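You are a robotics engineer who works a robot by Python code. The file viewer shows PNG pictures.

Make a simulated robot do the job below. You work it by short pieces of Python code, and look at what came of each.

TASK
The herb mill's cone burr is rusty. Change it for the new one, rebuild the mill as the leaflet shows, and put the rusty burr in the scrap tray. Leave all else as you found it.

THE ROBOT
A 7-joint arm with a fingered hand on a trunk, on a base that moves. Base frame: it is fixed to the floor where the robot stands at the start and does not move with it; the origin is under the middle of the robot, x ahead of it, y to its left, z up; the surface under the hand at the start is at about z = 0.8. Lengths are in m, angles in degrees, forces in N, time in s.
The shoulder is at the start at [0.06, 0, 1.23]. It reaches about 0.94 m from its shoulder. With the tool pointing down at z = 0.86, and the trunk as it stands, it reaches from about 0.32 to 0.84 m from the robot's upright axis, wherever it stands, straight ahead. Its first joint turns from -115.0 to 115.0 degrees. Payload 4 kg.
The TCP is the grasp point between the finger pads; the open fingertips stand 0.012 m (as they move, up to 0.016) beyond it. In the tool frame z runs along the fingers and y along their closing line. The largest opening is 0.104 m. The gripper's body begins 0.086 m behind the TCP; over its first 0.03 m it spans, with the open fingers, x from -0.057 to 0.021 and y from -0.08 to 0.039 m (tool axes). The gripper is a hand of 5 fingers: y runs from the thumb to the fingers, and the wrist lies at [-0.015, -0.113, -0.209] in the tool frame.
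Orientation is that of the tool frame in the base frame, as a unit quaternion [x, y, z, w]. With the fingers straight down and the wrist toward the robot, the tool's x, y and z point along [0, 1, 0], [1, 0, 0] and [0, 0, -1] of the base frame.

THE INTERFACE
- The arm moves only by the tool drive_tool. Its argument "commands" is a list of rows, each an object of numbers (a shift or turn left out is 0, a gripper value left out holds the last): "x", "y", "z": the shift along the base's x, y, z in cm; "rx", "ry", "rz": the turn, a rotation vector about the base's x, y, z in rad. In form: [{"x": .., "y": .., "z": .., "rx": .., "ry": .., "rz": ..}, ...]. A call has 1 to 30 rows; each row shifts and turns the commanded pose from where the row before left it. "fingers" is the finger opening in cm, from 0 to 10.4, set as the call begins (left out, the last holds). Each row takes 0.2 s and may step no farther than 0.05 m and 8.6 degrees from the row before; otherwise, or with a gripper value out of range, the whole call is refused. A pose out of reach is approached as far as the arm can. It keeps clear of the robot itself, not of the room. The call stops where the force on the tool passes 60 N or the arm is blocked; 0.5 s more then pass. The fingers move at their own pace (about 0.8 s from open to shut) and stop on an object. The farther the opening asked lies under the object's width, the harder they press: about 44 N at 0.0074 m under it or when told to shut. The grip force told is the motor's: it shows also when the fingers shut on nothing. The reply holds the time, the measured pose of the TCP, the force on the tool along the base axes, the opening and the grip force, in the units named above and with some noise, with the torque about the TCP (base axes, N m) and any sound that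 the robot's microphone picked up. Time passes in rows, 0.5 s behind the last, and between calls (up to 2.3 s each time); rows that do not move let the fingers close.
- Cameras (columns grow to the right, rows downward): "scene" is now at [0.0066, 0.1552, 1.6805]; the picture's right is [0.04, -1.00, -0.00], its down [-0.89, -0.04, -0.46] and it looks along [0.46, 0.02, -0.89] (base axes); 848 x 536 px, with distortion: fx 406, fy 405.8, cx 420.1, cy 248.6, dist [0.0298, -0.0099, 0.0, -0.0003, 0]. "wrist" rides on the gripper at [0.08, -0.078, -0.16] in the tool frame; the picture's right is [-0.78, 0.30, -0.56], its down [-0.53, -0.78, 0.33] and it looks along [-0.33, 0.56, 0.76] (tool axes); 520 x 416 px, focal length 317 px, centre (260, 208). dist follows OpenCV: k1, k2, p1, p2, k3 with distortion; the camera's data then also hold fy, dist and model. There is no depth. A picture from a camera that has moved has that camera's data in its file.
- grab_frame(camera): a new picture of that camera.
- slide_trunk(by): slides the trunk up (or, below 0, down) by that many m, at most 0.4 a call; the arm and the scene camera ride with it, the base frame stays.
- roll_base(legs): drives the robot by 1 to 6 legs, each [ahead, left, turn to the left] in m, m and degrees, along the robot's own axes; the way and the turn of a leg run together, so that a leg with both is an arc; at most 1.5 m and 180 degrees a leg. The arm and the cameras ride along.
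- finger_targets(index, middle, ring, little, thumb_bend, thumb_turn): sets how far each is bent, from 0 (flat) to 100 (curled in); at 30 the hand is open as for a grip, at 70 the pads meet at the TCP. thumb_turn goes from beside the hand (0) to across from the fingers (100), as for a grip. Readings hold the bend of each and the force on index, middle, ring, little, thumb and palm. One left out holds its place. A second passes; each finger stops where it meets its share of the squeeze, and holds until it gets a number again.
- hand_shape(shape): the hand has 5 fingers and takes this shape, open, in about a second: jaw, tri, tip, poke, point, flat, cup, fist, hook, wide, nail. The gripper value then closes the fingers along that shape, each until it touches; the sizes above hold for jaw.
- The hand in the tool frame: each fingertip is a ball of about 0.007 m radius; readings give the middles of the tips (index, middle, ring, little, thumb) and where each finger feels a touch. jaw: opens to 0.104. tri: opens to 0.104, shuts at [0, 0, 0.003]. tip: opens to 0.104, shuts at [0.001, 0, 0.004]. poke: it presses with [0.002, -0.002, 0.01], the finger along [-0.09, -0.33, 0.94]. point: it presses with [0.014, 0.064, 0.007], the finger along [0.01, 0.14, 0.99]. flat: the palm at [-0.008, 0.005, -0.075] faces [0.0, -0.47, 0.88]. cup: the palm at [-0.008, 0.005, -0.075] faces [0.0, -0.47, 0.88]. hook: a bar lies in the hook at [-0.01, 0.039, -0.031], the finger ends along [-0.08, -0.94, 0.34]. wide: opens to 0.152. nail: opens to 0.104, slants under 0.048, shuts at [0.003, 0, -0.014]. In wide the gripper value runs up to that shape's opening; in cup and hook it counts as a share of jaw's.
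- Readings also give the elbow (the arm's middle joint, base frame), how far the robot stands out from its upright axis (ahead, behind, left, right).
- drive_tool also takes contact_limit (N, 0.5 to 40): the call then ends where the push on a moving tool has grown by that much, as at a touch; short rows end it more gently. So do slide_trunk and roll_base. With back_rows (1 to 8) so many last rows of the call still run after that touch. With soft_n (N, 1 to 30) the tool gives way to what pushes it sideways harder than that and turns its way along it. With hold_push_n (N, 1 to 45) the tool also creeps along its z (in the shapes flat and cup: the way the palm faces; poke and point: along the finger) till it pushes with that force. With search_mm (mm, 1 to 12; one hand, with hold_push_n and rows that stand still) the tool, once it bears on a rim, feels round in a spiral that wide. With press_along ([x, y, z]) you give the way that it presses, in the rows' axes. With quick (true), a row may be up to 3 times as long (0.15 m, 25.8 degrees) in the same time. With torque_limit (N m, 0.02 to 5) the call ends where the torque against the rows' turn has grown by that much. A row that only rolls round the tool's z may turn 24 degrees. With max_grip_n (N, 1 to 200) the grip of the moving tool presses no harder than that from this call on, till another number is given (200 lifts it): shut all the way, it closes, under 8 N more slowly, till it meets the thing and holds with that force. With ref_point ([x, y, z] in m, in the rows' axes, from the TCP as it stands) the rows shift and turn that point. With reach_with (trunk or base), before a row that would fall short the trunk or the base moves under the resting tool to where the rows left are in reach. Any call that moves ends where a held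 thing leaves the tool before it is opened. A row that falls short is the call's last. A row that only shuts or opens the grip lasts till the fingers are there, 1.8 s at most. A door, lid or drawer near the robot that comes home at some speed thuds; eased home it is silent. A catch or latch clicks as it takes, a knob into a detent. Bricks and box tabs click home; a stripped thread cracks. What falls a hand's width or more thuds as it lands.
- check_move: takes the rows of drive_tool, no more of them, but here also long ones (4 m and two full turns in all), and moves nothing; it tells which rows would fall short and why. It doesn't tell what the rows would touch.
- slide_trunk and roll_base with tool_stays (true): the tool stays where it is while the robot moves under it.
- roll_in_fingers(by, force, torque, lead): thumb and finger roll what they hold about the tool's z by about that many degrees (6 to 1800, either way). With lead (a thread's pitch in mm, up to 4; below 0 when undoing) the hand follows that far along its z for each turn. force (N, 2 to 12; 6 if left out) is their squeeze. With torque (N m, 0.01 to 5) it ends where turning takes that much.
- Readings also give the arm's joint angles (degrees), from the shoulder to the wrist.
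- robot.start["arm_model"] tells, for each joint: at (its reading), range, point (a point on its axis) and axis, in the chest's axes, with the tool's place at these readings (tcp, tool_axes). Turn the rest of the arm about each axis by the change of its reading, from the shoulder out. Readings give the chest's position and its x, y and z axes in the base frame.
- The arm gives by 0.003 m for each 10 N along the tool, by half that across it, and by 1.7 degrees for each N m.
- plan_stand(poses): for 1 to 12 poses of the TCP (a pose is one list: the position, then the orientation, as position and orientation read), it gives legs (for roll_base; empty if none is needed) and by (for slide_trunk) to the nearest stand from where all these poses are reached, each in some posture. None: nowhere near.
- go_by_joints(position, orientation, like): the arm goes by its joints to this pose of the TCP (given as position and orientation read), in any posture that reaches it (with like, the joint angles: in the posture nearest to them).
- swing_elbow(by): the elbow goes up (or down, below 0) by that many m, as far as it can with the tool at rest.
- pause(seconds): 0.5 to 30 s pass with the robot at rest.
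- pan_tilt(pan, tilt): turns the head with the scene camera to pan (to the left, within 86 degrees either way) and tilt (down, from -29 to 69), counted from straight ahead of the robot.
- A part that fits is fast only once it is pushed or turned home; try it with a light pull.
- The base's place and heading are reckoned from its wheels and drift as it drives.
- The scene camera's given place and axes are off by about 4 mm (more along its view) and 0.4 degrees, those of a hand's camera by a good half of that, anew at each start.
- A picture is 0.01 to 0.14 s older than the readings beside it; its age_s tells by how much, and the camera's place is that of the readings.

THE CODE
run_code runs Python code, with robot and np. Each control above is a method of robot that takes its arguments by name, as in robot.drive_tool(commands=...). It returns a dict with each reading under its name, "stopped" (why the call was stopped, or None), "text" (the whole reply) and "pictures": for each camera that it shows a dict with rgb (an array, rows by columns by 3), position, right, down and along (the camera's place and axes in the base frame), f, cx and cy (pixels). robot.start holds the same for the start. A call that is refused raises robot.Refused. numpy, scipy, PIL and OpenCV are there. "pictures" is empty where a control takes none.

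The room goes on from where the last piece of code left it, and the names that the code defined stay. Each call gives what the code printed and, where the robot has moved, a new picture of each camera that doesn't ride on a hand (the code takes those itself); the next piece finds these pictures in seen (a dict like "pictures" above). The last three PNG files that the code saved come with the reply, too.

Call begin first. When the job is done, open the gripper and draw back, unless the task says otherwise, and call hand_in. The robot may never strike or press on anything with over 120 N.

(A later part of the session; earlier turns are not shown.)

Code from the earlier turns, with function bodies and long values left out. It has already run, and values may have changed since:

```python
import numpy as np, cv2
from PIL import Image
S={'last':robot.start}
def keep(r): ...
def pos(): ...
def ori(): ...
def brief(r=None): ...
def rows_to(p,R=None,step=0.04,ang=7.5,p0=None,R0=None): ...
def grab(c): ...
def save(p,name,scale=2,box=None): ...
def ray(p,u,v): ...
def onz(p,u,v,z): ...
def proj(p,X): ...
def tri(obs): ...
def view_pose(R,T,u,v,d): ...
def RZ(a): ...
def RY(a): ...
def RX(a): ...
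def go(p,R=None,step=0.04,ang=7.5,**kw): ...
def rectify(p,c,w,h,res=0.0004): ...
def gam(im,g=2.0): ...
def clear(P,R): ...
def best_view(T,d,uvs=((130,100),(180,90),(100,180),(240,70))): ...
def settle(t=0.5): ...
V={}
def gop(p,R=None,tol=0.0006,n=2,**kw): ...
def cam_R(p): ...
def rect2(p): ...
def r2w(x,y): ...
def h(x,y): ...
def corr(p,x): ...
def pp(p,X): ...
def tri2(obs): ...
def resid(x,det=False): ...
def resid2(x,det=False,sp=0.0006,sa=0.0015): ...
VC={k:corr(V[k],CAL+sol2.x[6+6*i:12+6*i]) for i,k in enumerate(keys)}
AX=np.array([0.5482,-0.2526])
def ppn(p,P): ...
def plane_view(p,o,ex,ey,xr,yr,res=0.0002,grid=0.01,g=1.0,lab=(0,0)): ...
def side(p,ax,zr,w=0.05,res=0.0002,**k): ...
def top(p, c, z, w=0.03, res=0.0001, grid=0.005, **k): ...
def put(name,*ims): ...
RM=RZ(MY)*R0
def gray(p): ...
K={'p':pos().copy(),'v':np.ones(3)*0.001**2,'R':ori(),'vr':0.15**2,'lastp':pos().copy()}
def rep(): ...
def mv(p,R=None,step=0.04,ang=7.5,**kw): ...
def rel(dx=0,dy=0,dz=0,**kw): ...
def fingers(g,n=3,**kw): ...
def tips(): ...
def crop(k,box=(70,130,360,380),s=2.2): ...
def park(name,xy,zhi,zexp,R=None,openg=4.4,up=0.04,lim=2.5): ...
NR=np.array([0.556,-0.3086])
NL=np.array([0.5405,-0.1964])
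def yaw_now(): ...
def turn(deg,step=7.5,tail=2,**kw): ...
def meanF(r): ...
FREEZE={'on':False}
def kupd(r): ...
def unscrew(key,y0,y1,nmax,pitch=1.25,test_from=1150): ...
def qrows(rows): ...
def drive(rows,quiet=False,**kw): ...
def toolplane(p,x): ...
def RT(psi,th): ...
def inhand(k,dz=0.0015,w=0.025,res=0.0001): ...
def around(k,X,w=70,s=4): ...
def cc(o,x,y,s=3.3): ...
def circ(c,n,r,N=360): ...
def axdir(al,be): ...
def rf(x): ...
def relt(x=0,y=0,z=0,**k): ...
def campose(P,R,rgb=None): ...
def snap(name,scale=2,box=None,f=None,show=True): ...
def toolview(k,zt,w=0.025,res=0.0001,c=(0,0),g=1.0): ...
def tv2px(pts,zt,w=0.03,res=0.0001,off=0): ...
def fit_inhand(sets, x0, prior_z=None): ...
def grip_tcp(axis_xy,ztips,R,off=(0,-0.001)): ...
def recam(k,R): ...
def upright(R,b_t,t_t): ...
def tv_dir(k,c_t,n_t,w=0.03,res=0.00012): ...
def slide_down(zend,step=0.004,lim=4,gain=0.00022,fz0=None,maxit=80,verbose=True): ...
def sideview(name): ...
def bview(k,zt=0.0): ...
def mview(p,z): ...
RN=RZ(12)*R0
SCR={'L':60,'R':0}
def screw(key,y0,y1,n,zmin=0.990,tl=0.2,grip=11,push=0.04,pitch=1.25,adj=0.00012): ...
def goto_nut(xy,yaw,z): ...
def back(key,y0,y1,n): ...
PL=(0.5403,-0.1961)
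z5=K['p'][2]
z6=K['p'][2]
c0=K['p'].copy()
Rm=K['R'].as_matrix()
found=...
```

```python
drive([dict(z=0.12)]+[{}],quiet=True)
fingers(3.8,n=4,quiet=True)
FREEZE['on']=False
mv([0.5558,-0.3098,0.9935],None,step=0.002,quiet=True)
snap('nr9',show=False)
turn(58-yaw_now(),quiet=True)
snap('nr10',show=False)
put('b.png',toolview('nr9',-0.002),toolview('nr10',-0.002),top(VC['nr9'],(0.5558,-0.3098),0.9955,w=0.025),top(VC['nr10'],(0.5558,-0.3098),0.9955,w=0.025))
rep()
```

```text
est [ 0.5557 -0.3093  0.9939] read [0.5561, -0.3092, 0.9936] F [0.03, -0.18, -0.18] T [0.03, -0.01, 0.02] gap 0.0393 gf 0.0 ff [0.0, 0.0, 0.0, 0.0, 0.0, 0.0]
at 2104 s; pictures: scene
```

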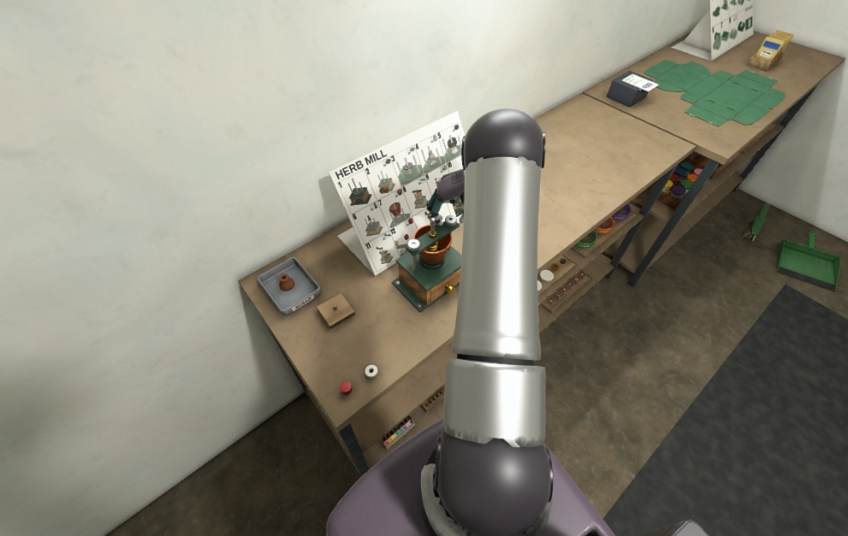

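```python
put('c.png',toolview('nr9',-0.002),toolview('nr10',-0.002),top(VC['nr9'],(0.5558,-0.3098),0.9955,w=0.025),top(VC['nr10'],(0.5558,-0.3098),0.9955,w=0.025))
import os,time; print(os.getcwd())
```

```text
/workdir/runs/start0
at 2104 s; pictures: none, as the robot has not moved
```

```python
print(sorted([(round(os.path.getmtime(f)-time.time()),f,os.path.getsize(f)) for f in os.listdir('.') if f.endswith('.png')])[-6:])
im=toolview('nr9',-0.002); print(im.shape,im.dtype)
Image.fromarray(im).save('d.png')
```

```text
[(-2202, 'o0.png', 992389), (-2103, 'o8.png', 822087), (-1608, 'f5.png', 1039469), (-133, 'a.png', 1283201), (-18, 'b.png', 871370), (-10, 'c.png', 871370)]
(500, 500, 3) uint8
at 2104 s; pictures: d.png
```

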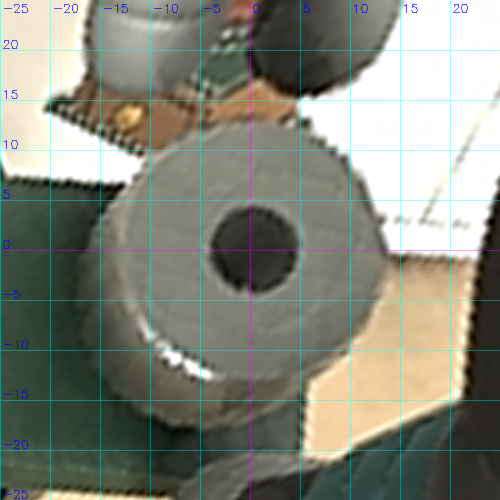

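View /workdir/runs/start0/c.png

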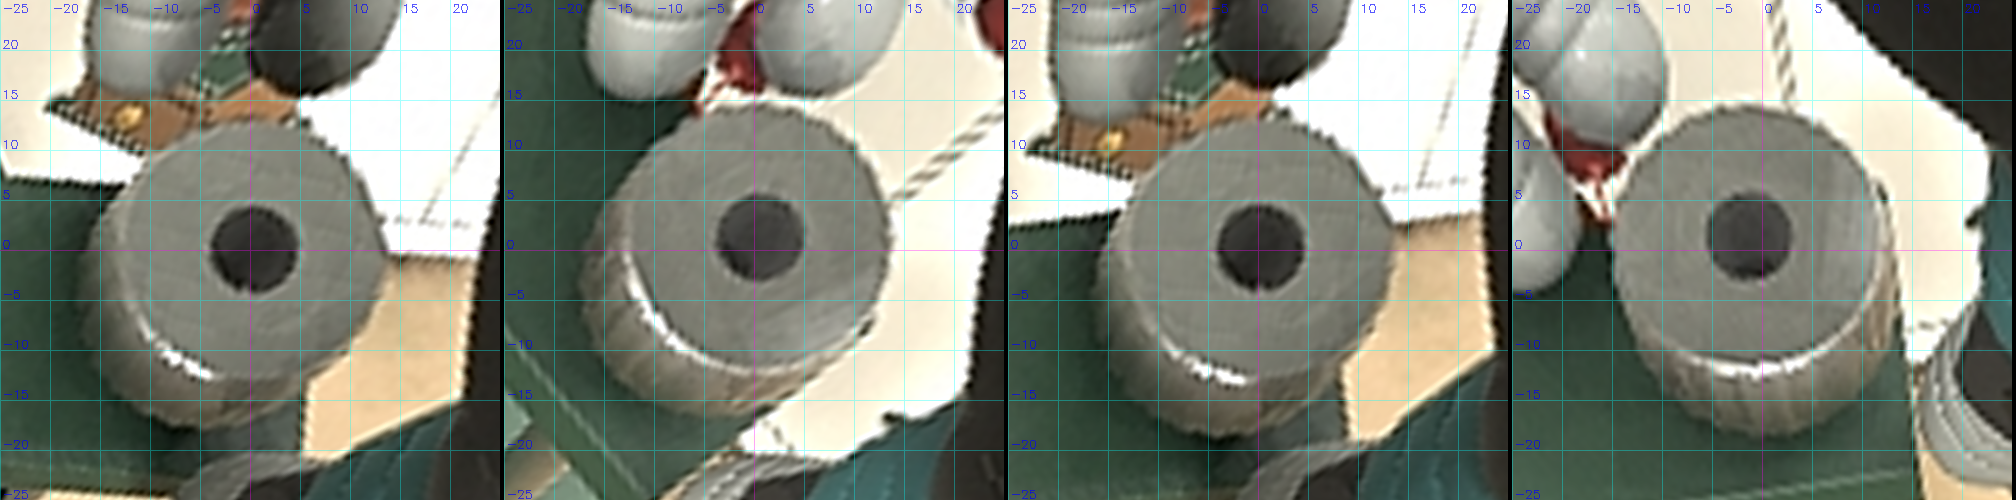

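```python
mv([0.5560,-0.3090,0.9935],None,step=0.002,quiet=True)
FREEZE['on']=True
res=screw('R',58,-35,4,zmin=0.9902,tl=0.16,push=0.04,adj=0.00006)
if res=='on':
    r=drive([dict(z=0.07)]*2+[{}]*3)
    snap('nr11',show=False)
    drive([dict(z=-0.14)]+[{}],quiet=True)
    put('b.png',toolview('nr11',-0.001))
```

```text
0 93 [ 0.556  -0.309   0.9929] 0.9937 F [-1.77 -0.57  0.12] T [0.02, 0.04, 0.11] gap 0.0189 [5.4, 4.3] 10.4  
1 131 [ 0.5559 -0.309   0.9932] 0.9932 F [0.7 1.5 0. ] T [0.08, -0.04, 0.19] gap 0.0195 [7.5, 4.1] 9.6  stopped in row 7: the torque grew by the amount asked; the commanded pose is now the measured one
at 2121 s; pictures: scene
```

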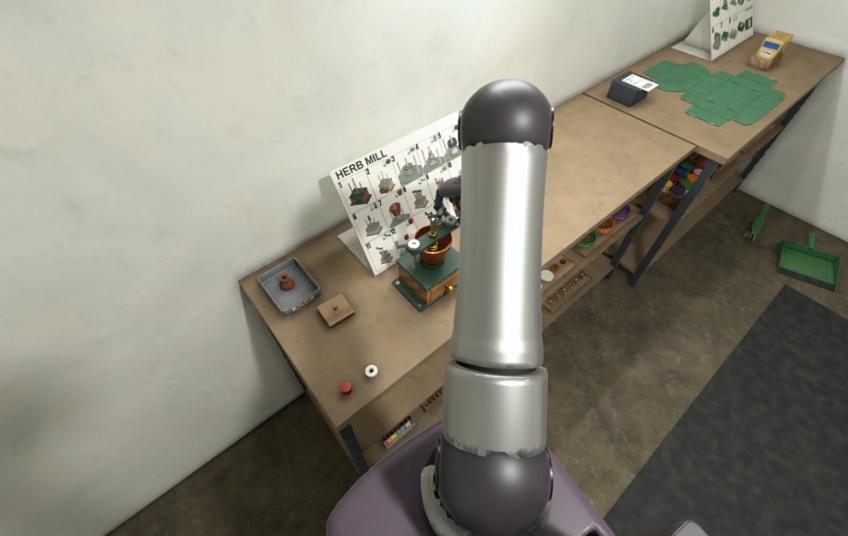

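```python
snap('nr12',show=False)
fingers(3.8,n=4,quiet=True)
snap('nr13',show=False)
print(yaw_now())
put('b.png',toolview('nr12',-0.002),toolview('nr13',-0.002),crop('nr13',(100,150,360,400),2))
```

```text
20.109802476856267
at 2124 s; pictures: scene, b.png
```

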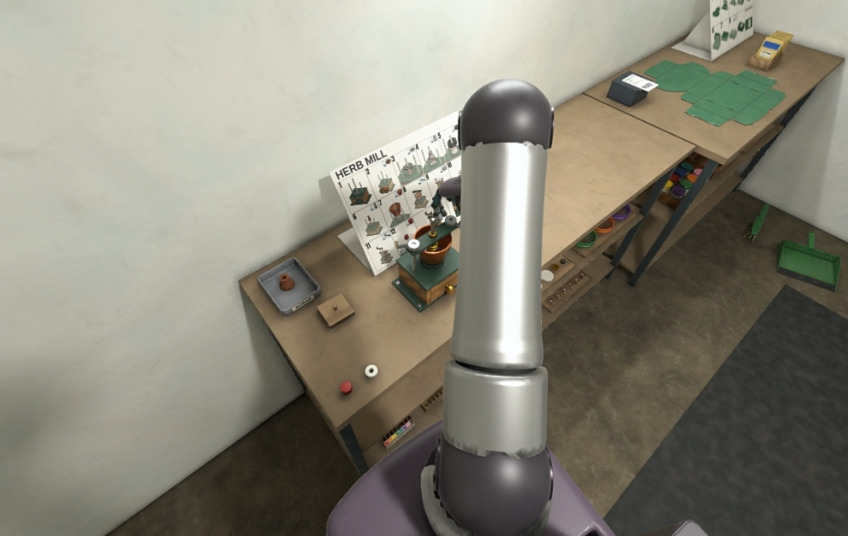

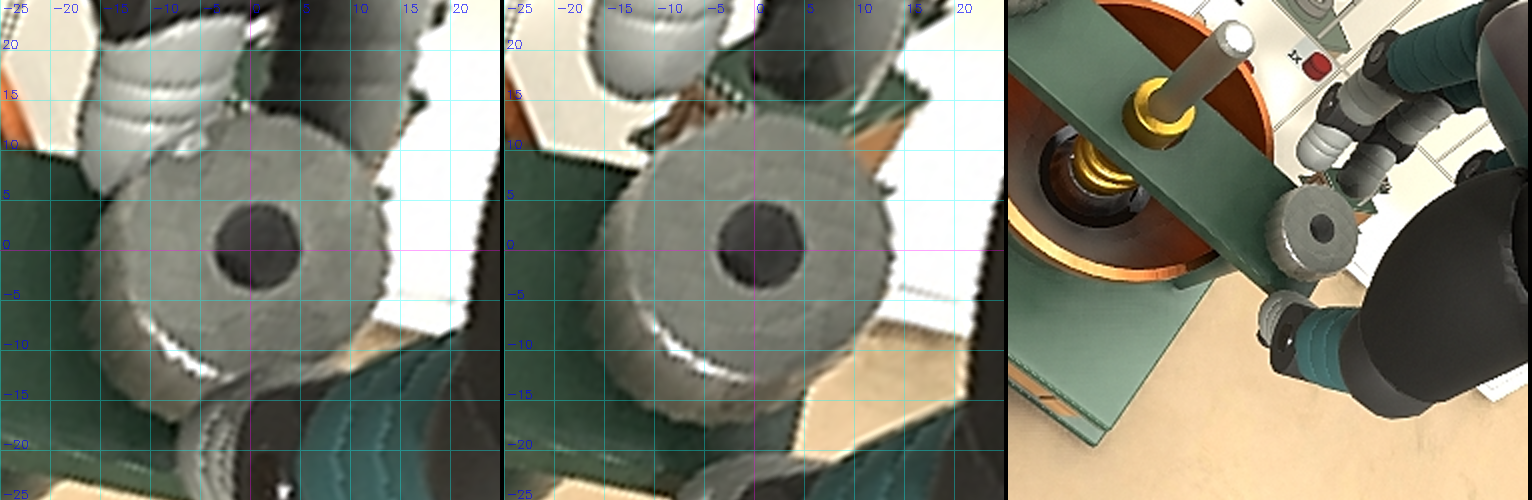

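```python
turn(-30-yaw_now(),quiet=True,tail=1)
fingers(0,n=5,max_grip_n=8)
r=drive([dict(z=0.06)]*2+[{}]*3)
drive([dict(z=-0.12)]+[{}]*2)
for i in range(4):
    r=turn(21,tail=3,torque_limit=0.2)
    if r['stopped']: break
print(yaw_now())
r=drive([dict(z=0.06)]*2+[{}]*3)
snap('nr14',show=False)
drive([dict(z=-0.12)]+[{}]*2)
put('b.png',toolview('nr14',-0.002))
```

```text
est [ 0.5559 -0.309   0.9932] read [0.5567, -0.3092, 0.9928] F [0.37, -0.24, 0.16] T [0.02, -0.01, 0.0] gap 0.0186 gf 7.9 ff [2.8, 4.2, 0.1, 0.0, 6.1, 0.1] 
est [ 0.5559 -0.309   0.9944] read [0.5568, -0.3096, 0.9929] F [0.07, 0.56, -0.43] T [0.03, 0.02, 0.01] gap 0.0188 gf 8.1 ff [3.7, 4.7, 0.0, 0.1, 7.5, 0.0] 
est [ 0.5559 -0.309   0.9932] read [0.5569, -0.3096, 0.9926] F [0.04, 0.8, -0.02] T [0.0, 0.0, 0.02] gap 0.0191 gf 7.9 ff [3.6, 4.7, 0.0, 0.1, 7.7, 0.1] 
est [ 0.5559 -0.309   0.9932] read [0.5563, -0.3094, 0.9927] F [1.97, 0.19, 0.22] T [-0.03, -0.01, -0.05] gap 0.0192 gf 7.5 ff [3.6, 4.8, 0.0, 0.1, 6.5, 0.1] 
est [ 0.5559 -0.309   0.9932] read [0.5555, -0.3075, 0.992] F [1.57, 1.8, 1.7] T [-0.03, -0.04, 0.0] gap 0.0193 gf 8.0 ff [4.1, 4.8, 0.0, 0.0, 7.1, 0.1] 
est [ 0.5559 -0.309   0.9932] read [0.5553, -0.3073, 0.9922] F [2.58, 1.51, 0.64] T [0.02, -0.01, -0.01] gap 0.0193 gf 7.8 ff [4.1, 6.0, 0.0, 0.0, 6.5, 0.1] 
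est [ 0.5559 -0.309   0.9932] read [0.5552, -0.3073, 0.9922] F [0.81, 2.62, 1.68] T [0.04, 0.0, -0.01] gap 0.0187 gf 7.8 ff [4.0, 6.1, 0.0, 0.1, 6.6, 0.0] 
54.086199728114046
est [ 0.5559 -0.309   0.9944] read [0.5556, -0.3077, 0.9943] F [1.6, 2.72, 0.15] T [0.01, 0.0, -0.03] gap 0.0184 gf 7.7 ff [4.2, 6.1, 0.0, 0.1, 6.3, 0.1] 
est [ 0.5559 -0.309   0.9932] read [0.5558, -0.3076, 0.9941] F [-0.35, 2.41, 1.77] T [0.04, -0.01, 0.01] gap 0.0184 gf 8.3 ff [4.9, 5.0, 0.1, 0.1, 6.9, 0.0]
at 2137 s; pictures: scene, b.png
```

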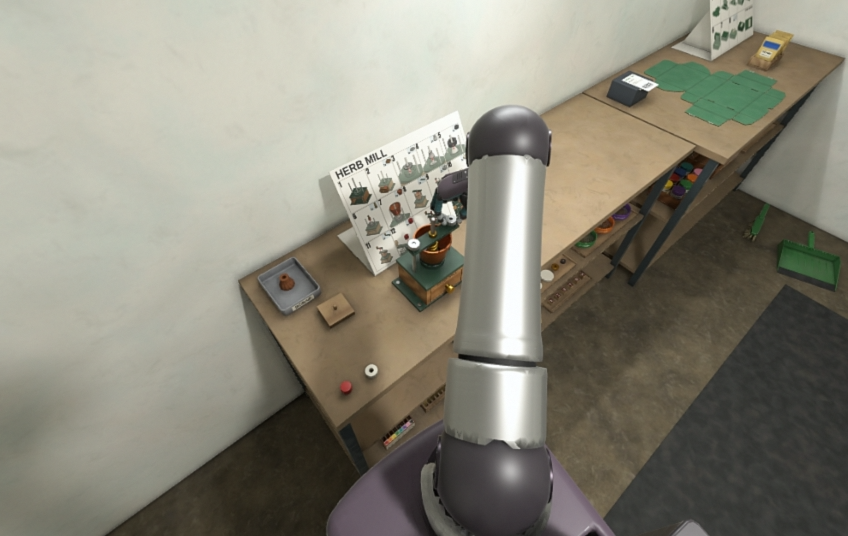

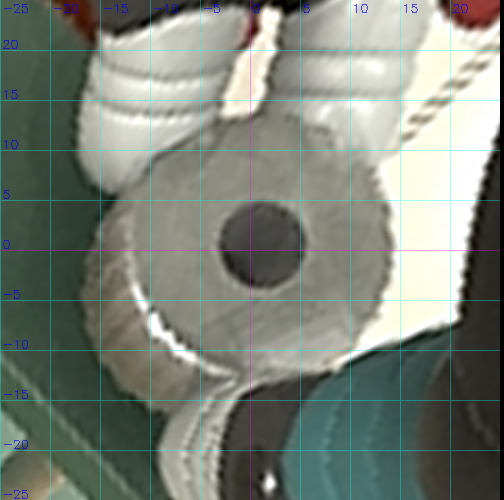

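```python
SCR['R']=0
fingers(3.8,n=3,quiet=True)
drive([dict(x=0.03,y=0.06,z=0.03)]+[{}],quiet=True)
turn(58-yaw_now(),quiet=True,tail=1)
fingers(0,n=6,max_grip_n=8)
drive([dict(z=-0.08)]+[{}]*3)
for i in range(6):
    r=turn(-15,tail=3,torque_limit=0.14)
    if r['stopped']: break
SCR['R']+=58-yaw_now()
snap('nr15',show=False)
put('b.png',toolview('nr15',-0.002))
```

```text
est [ 0.5562 -0.3084  0.9935] read [0.5566, -0.309, 0.9933] F [0.35, 0.75, -0.07] T [0.04, 0.0, -0.04] gap 0.0187 gf 6.1 ff [3.9, 2.4, 0.0, 0.1, 4.9, 0.1] 
est [ 0.5562 -0.3084  0.9927] read [0.5568, -0.309, 0.993] F [0.54, 1.12, 1.16] T [-0.02, 0.0, -0.03] gap 0.0188 gf 5.8 ff [4.1, 2.4, 0.0, 0.0, 5.5, 0.0] 
est [ 0.5562 -0.3084  0.9927] read [0.5553, -0.3086, 0.9932] F [-0.19, 1.02, 0.62] T [-0.01, 0.0, 0.04] gap 0.0188 gf 8.1 ff [5.0, 2.8, 0.1, 0.1, 6.5, 0.0] 
est [ 0.5562 -0.3084  0.9927] read [0.5554, -0.3087, 0.9929] F [-0.51, 0.76, 1.42] T [0.02, -0.03, 0.03] gap 0.0187 gf 8.5 ff [5.6, 2.5, 0.1, 0.0, 7.5, 0.0] 
est [ 0.5562 -0.3084  0.9927] read [0.5552, -0.3083, 0.9928] F [0.48, -0.49, 0.85] T [0.06, -0.01, 0.0] gap 0.0187 gf 8.2 ff [5.2, 3.6, 0.0, 0.0, 7.3, 0.0] 
est [ 0.5562 -0.3084  0.9927] read [0.5552, -0.309, 0.9927] F [0.61, -0.07, 1.41] T [-0.01, -0.02, 0.05] gap 0.0189 gf 7.7 ff [5.9, 2.7, 0.0, 0.0, 7.5, 0.1] 
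est [ 0.5562 -0.3084  0.9927] read [0.555, -0.3083, 0.993] F [0.88, -0.23, 0.12] T [0.02, -0.03, -0.02] gap 0.0192 gf 7.7 ff [6.2, 3.7, 0.0, 0.1, 7.2, 0.0] 
est [ 0.5562 -0.3084  0.9927] read [0.5553, -0.3083, 0.993] F [-0.86, 0.3, 0.11] T [-0.02, 0.0, 0.03] gap 0.0191 gf 7.8 ff [5.5, 3.1, 0.0, 0.0, 7.8, 0.0]
at 2151 s; pictures: scene, b.png
```

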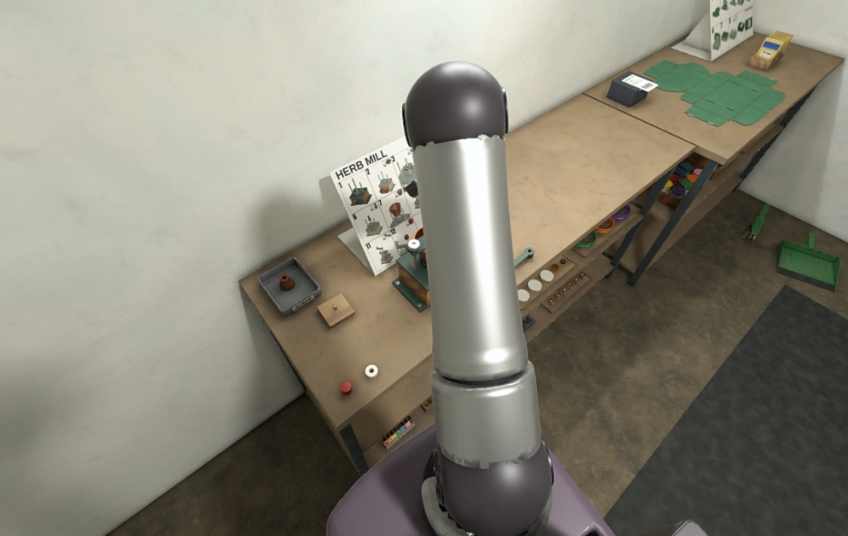

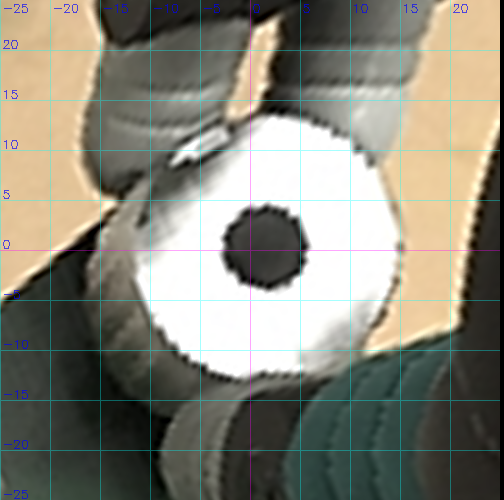

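```python
drive([dict(z=0.05)],quiet=True)
res=screw('R',58,-32,3,zmin=0.9902,tl=0.15,grip=9,push=0.05,adj=0.00006)
if res=='on':
    r=drive([dict(z=0.09)]*2+[{}]*3)
    snap('nr16',show=False)
    drive([dict(z=-0.18)]+[{}],quiet=True)
    put('b.png',toolview('nr16',-0.001))
```

```text
0 180 [ 0.5562 -0.3084  0.9924] 0.9917 F [-0.85 -0.43  1.32] T [-0.02, 0.03, 0.02] gap 0.0193 [3.0, 3.4] 6.0  
1 270 [ 0.5561 -0.3084  0.9921] 0.9916 F [-2.39 -0.41 -0.02] T [0.03, -0.01, 0.05] gap 0.0192 [4.4, 4.6] 9.5  
2 360 [ 0.556  -0.3084  0.9918] 0.9914 F [-0.75  0.37  0.24] T [-0.02, 0.0, 0.02] gap 0.0187 [5.6, 4.0] 9.0  
est [ 0.556  -0.3084  0.9941] read [0.5561, -0.3081, 0.9921] F [-0.23, 1.68, -2.71] T [0.0, 0.01, 0.0] gap 0.0186 gf 9.2 ff [5.3, 3.4, 0.0, 0.1, 8.4, 0.2]
at 2184 s; pictures: scene, b.png
```

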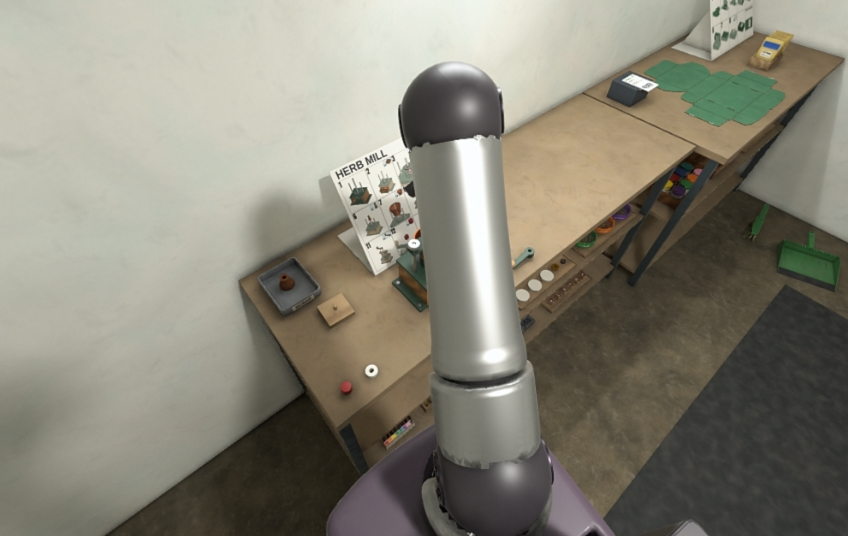

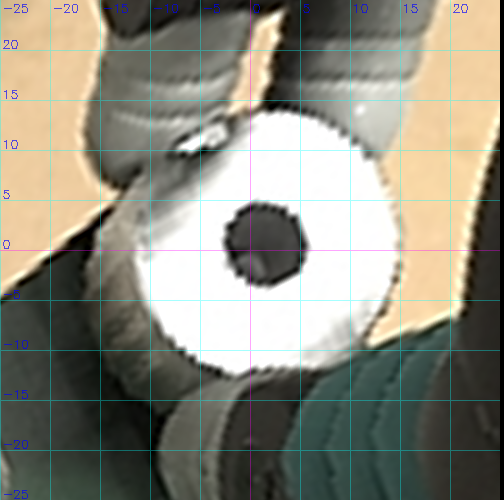

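```python
res=screw('R',58,-32,12,zmin=0.9898,tl=0.14,grip=11,push=0.0,adj=0.00004)
fingers(3.8,n=3,quiet=True)
turn(45-yaw_now(),quiet=True)
snap('nr17',show=False)
put('b.png',toolview('nr17',-0.001,w=0.015,res=0.00005),toolview('nl30',-0.001,w=0.015,res=0.00005))
```

```text
0 450 [ 0.556  -0.3084  0.992 ] 0.993 F [-1.68 -0.19  0.34] T [0.0, 0.03, -0.03] gap 0.0167 [4.5, 3.3] 8.4  
1 540 [ 0.5559 -0.3084  0.9917] 0.9922 F [-2.86  0.28  0.24] T [0.01, -0.01, 0.05] gap 0.0182 [4.8, 4.9] 10.6  
2 630 [ 0.5558 -0.3084  0.9914] 0.9927 F [ 0.13 -0.83 -0.19] T [0.0, -0.03, 0.03] gap 0.0174 [4.3, 6.5] 10.3  
3 720 [ 0.5558 -0.3084  0.9911] 0.9919 F [-1.66 -0.07  0.21] T [0.04, -0.01, 0.03] gap 0.0191 [4.1, 5.6] 10.6  
4 810 [ 0.5557 -0.3084  0.9908] 0.9914 F [ 0.53 -1.9  -0.33] T [-0.05, -0.01, 0.03] gap 0.0187 [5.0, 7.0] 9.3  
5 900 [ 0.5557 -0.3085  0.9905] 0.9901 F [-0.56 -0.49  0.25] T [-0.01, -0.07, 0.03] gap 0.018 [4.9, 4.7] 10.1  
6 990 [ 0.5557 -0.3085  0.9902] 0.9914 F [ 1.5  -1.35 -0.11] T [-0.03, -0.02, 0.07] gap 0.0168 [7.6, 4.9] 8.6  
7 1080 [ 0.5558 -0.3086  0.9899] 0.9898 F [-2.06 -2.31  0.24] T [0.01, -0.04, 0.07] gap 0.0174 [6.0, 6.2] 11.8  
8 1170 [ 0.5557 -0.3087  0.9898] 0.9904 F [-0.24  0.07 -0.03] T [-0.03, -0.02, 0.04] gap 0.0182 [6.0, 3.6] 7.2  
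9 1260 [ 0.5557 -0.3087  0.9898] 0.9897 F [ 0.74  2.48 -0.01] T [0.04, 0.03, 0.03] gap 0.0182 [7.3, 3.9] 10.0  
10 1350 [ 0.5557 -0.3086  0.9898] 0.9903 F [ 0.48 -0.52  0.12] T [-0.01, 0.01, 0.07] gap 0.0178 [5.5, 5.9] 9.8  
11 1441 [ 0.5557 -0.3086  0.9898] 0.9894 F [ 2.42  2.87 -0.11] T [-0.01, 0.01, 0.08] gap 0.0185 [6.9, 6.2] 9.3
at 2327 s; pictures: scene, b.png
```

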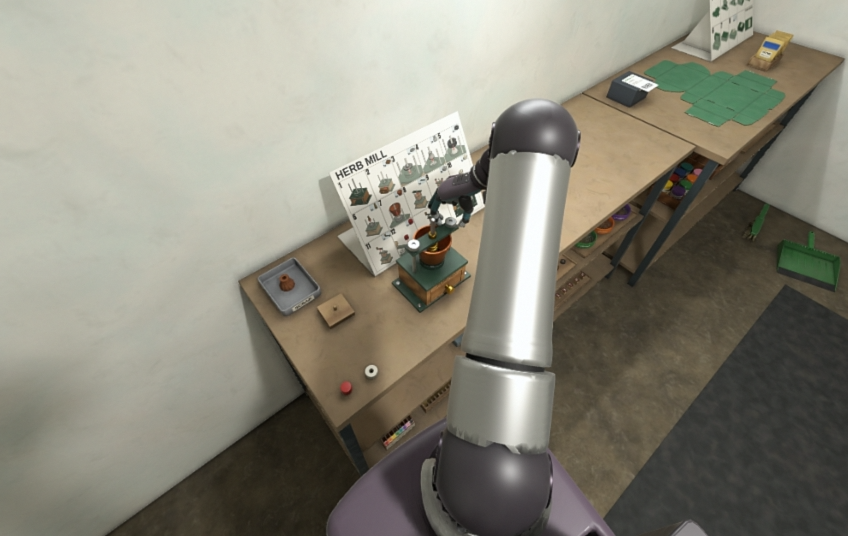

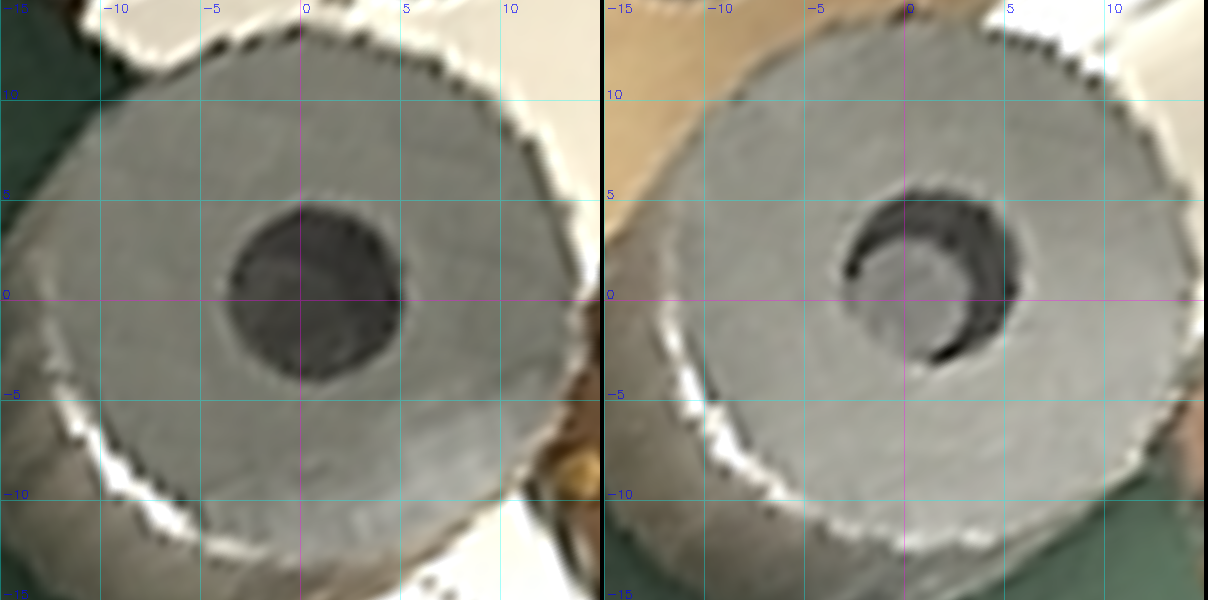

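```python
def meanT(n=5):
    T=[]
    for i in range(n):
        r=drive([{}],quiet=True); T.append(r['torque'][2])
    return np.mean(T)
for i in range(3):
    res=screw('R',58,-32,1,zmin=0.9895,tl=0.14,grip=11,push=0.0,adj=0.00004)
    t=meanT(); print('  mean torque',t)
    if res=='stop' or t>0.10: break
fingers(3.8,n=3,quiet=True)
turn(10-yaw_now(),quiet=True)
snap('nr18',show=False)
put('b.png',toolview('nr18',-0.001,w=0.015,res=0.00005),crop('nr18',(0,100,360,400),2))
```

```text
0 1484 [ 0.5558 -0.3085  0.99  ] 0.99 F [-1.3  0.  -0.6] T [0.02, -0.01, 0.14] gap 0.0196 [6.9, 4.8] 10.7  stopped in row 8: the torque grew by the amount asked; the commanded pose is now the measured one
  mean torque 0.14200000000000002
at 2337 s; pictures: scene, b.png
```

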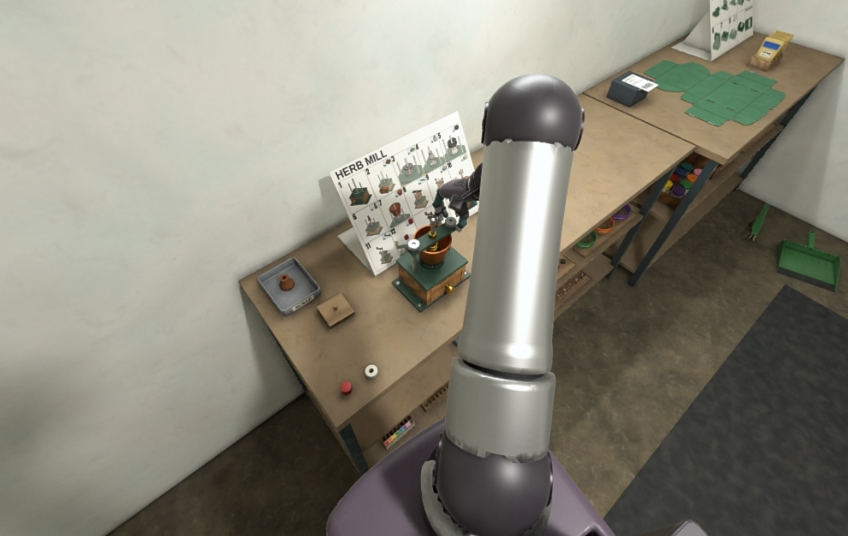

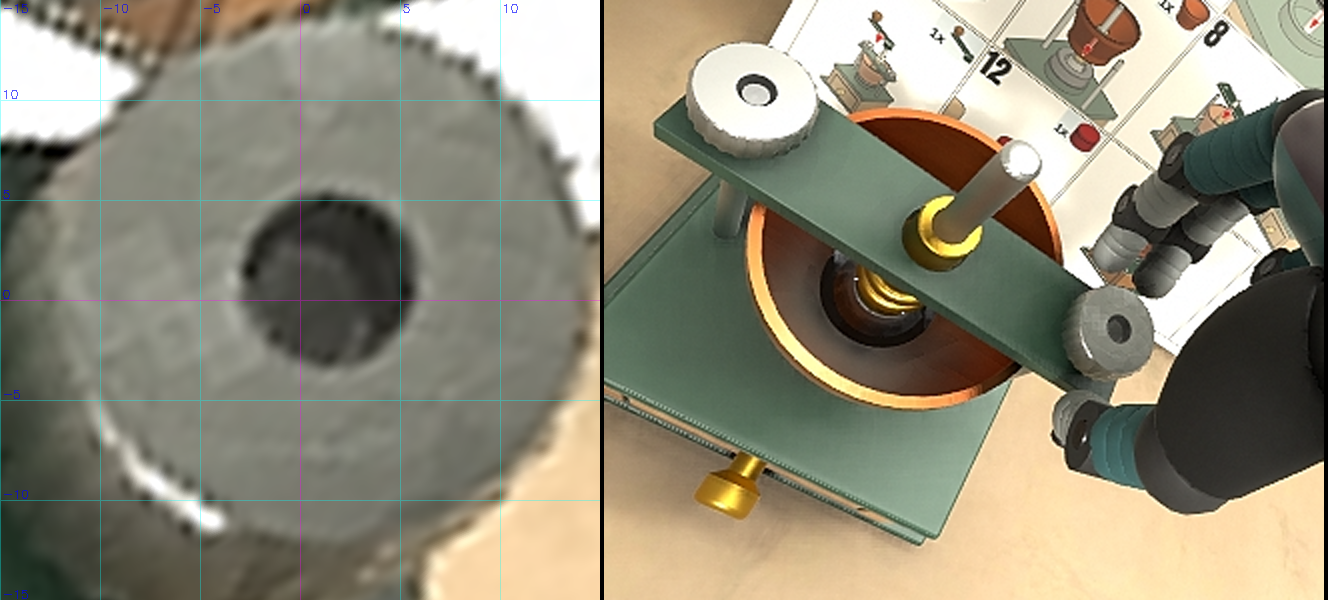

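```python
def tighten(key,y0,y1,tmax=0.22,grip=14,step=6):
    fingers(3.8,n=2,quiet=True)
    turn(y0-yaw_now(),quiet=True,tail=1)
    fingers(0,n=6,max_grip_n=grip,quiet=True)
    while yaw_now()-step>=y1-0.5:
        r=turn(-step,tail=2,quiet=True,torque_limit=0.3)
        t=meanT(3)
        print(round(yaw_now()),round(t,3),meanF(r),S['last']['finger forces'],S['last']['finger_gap'])
        if t>tmax or r['stopped']: break
    SCR[key]+=y0-yaw_now()
    return t
mv([0.5558,-0.3088,0.9898],None,step=0.002,quiet=True)
tighten('R',50,-10)
snap('nr19',show=False)
fingers(3.8,n=3,quiet=True)
put('b.png',toolview('nr19',-0.001,w=0.015,res=0.00005),crop('nr19',(0,100,360,400),2))
```

```text
44 0.087 [-0.55  1.28 -0.16] [7.1, 6.5, 0.1, 0.0, 12.3, 0.1] 0.0185
38 0.157 [-1.81  1.6   1.06] [8.4, 8.1, 0.1, 0.0, 13.9, 0.0] 0.0184
32 0.183 [-0.44  0.56  0.19] [8.4, 7.6, 0.0, 0.0, 13.5, 0.1] 0.0184
26 0.2 [ 0.03  0.06 -0.11] [8.3, 7.1, 0.0, 0.0, 13.3, 0.0] 0.0184
20 0.2 [-0.85  0.52 -0.17] [8.6, 7.2, 0.0, 0.1, 13.5, 0.0] 0.0184
14 0.06 [0.15 1.6  0.26] [5.7, 8.7, 0.0, 0.0, 13.3, 0.1] 0.0188
8 0.07 [-1.38  5.32 -0.17] [5.0, 9.5, 0.0, 0.0, 13.9, 0.1] 0.0178
2 0.1 [-0.75  6.11  0.44] [6.1, 10.4, 0.0, 0.0, 12.6, 0.1] 0.0188
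-4 0.207 [ 0.48  5.87 -0.17] [6.2, 9.6, 0.1, 0.1, 11.3, 0.0] 0.0186
-10 0.173 [0.88 2.82 0.24] [7.2, 8.0, 0.0, 0.0, 12.5, 0.0] 0.0179
at 2362 s; pictures: scene, b.png
```

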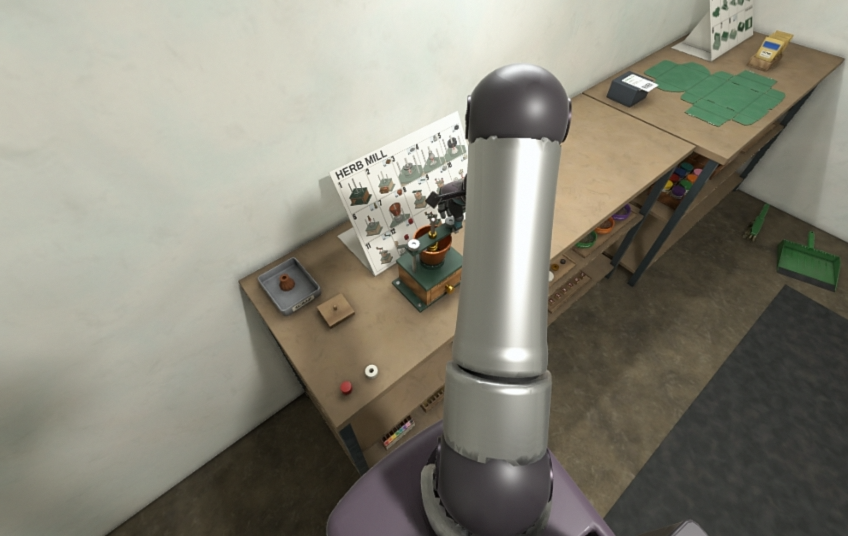

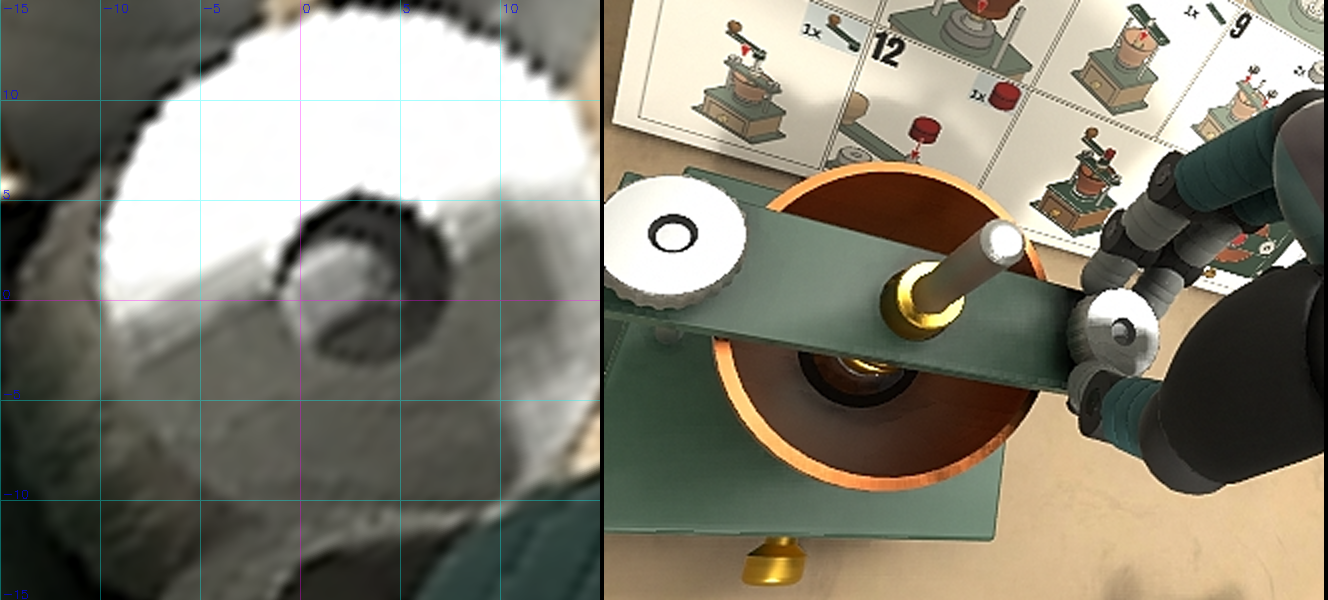

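```python
FREEZE['on']=False
mv([0.5558,-0.3088,1.01],None,step=0.005,quiet=True)
goto_nut(PL,60,0.9898)
snap('nl32',show=False)
FREEZE['on']=True
t=tighten('L',68,8,tmax=0.17)
snap('nl33',show=False)
fingers(3.8,n=3,quiet=True)
put('b.png',toolview('nl32',-0.001,w=0.015,res=0.00005),toolview('nl33',-0.001,w=0.015,res=0.00005),crop('nl33',(100,100,360,400),2))
```

```text
est [ 0.5407 -0.1961  0.9898] read [0.5421, -0.1961, 0.9898] F [-0.3, 0.0, 0.5] T [-0.02, 0.03, 0.01] gap 0.0391 gf 0.0 ff [0.0, 0.0, 0.0, 0.0, 0.0, 0.0] 
62 0.14 [0.11 2.77 0.43] [8.3, 6.9, 0.0, 0.0, 12.2, 0.0] 0.0182
56 0.097 [ 1.83  1.69 -0.24] [9.0, 5.6, 0.0, 0.1, 12.9, 0.0] 0.018
50 0.073 [ 3.42  0.23 -0.34] [8.9, 8.8, 0.0, 0.0, 11.5, 0.0] 0.0188
44 0.03 [ 1.18  2.88 -0.18] [8.6, 9.3, 0.0, 0.0, 11.3, 0.0] 0.0187
38 0.097 [-0.56  3.15  0.22] [9.5, 8.6, 0.0, 0.0, 12.5, 0.0] 0.019
32 0.2 [-0.4   3.05  2.08] [10.8, 7.7, 0.1, 0.0, 13.6, 0.1] 0.0192
at 2390 s; pictures: scene, b.png
```

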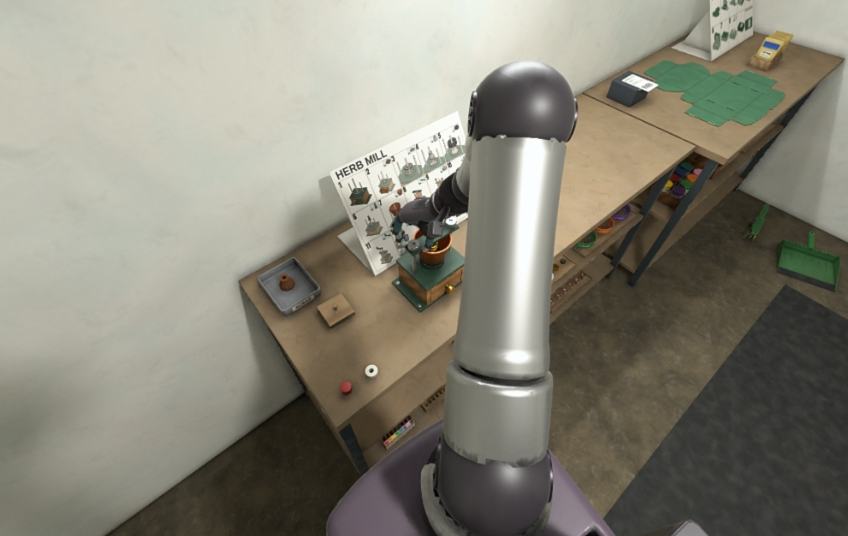

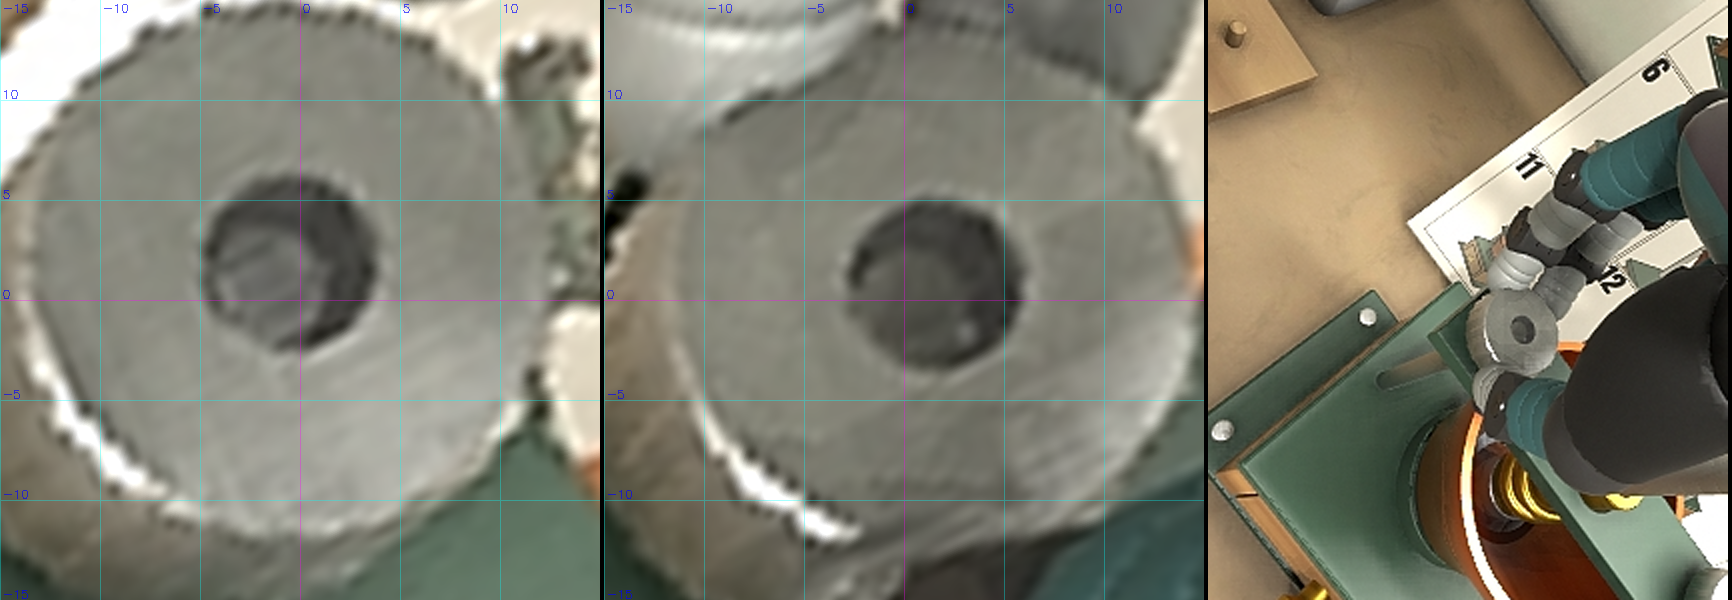

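```python
FREEZE['on']=False
mv([PL[0],PL[1],1.01],None,step=0.005,quiet=True)
mv([PL[0],PL[1],1.07],None,step=0.02,quiet=True)
mv([0.5402,-0.3001,1.07],RM,quiet=True)
mv(V['b0']['est'],RM,step=0.02)
snap('nn0',show=False)
put('a.png',cv2.resize(V['bs4']['rgb'][150:370,0:280],None,fx=3.2,fy=3.2,interpolation=cv2.INTER_CUBIC),cv2.resize(V['nn0']['rgb'][150:370,0:280],None,fx=3.2,fy=3.2,interpolation=cv2.INTER_CUBIC))
put('b.png',top(VC['nn0'],NL,0.991,w=0.02),top(VC['nn0'],NR,0.991,w=0.02),top(VC['nn0'],AX,1.032,w=0.02))
for k in ('r0','r1','r2','r3','ring_p0','ring_p1','ring_p2'): print(k,V[k]['est'])
put('c.png',*[crop(k,(120,170,340,370),2) for k in ('r0','r1','r2','r3')])
```

```text
est [ 0.54   -0.3002  1.0605] read [0.5394, -0.3004, 1.0605] F [0.1, -0.2, -0.5] T [0.0, 0.03, -0.01] gap 0.0387 gf 0.1 ff [0.0, 0.1, 0.0, 0.0, 0.0, 0.0] 
r0 [ 0.5483 -0.2527  1.0005]
r1 [ 0.5481 -0.2525  0.9997]
r2 [ 0.548  -0.2524  1.0335]
r3 [ 0.5481 -0.2521  1.0685]
ring_p0 [0.4019 0.0049 0.8127]
ring_p1 [0.4021 0.005  0.8123]
ring_p2 [0.4021 0.0049 0.8526]
at 2395 s; pictures: scene, a.png, b.png, c.png
```

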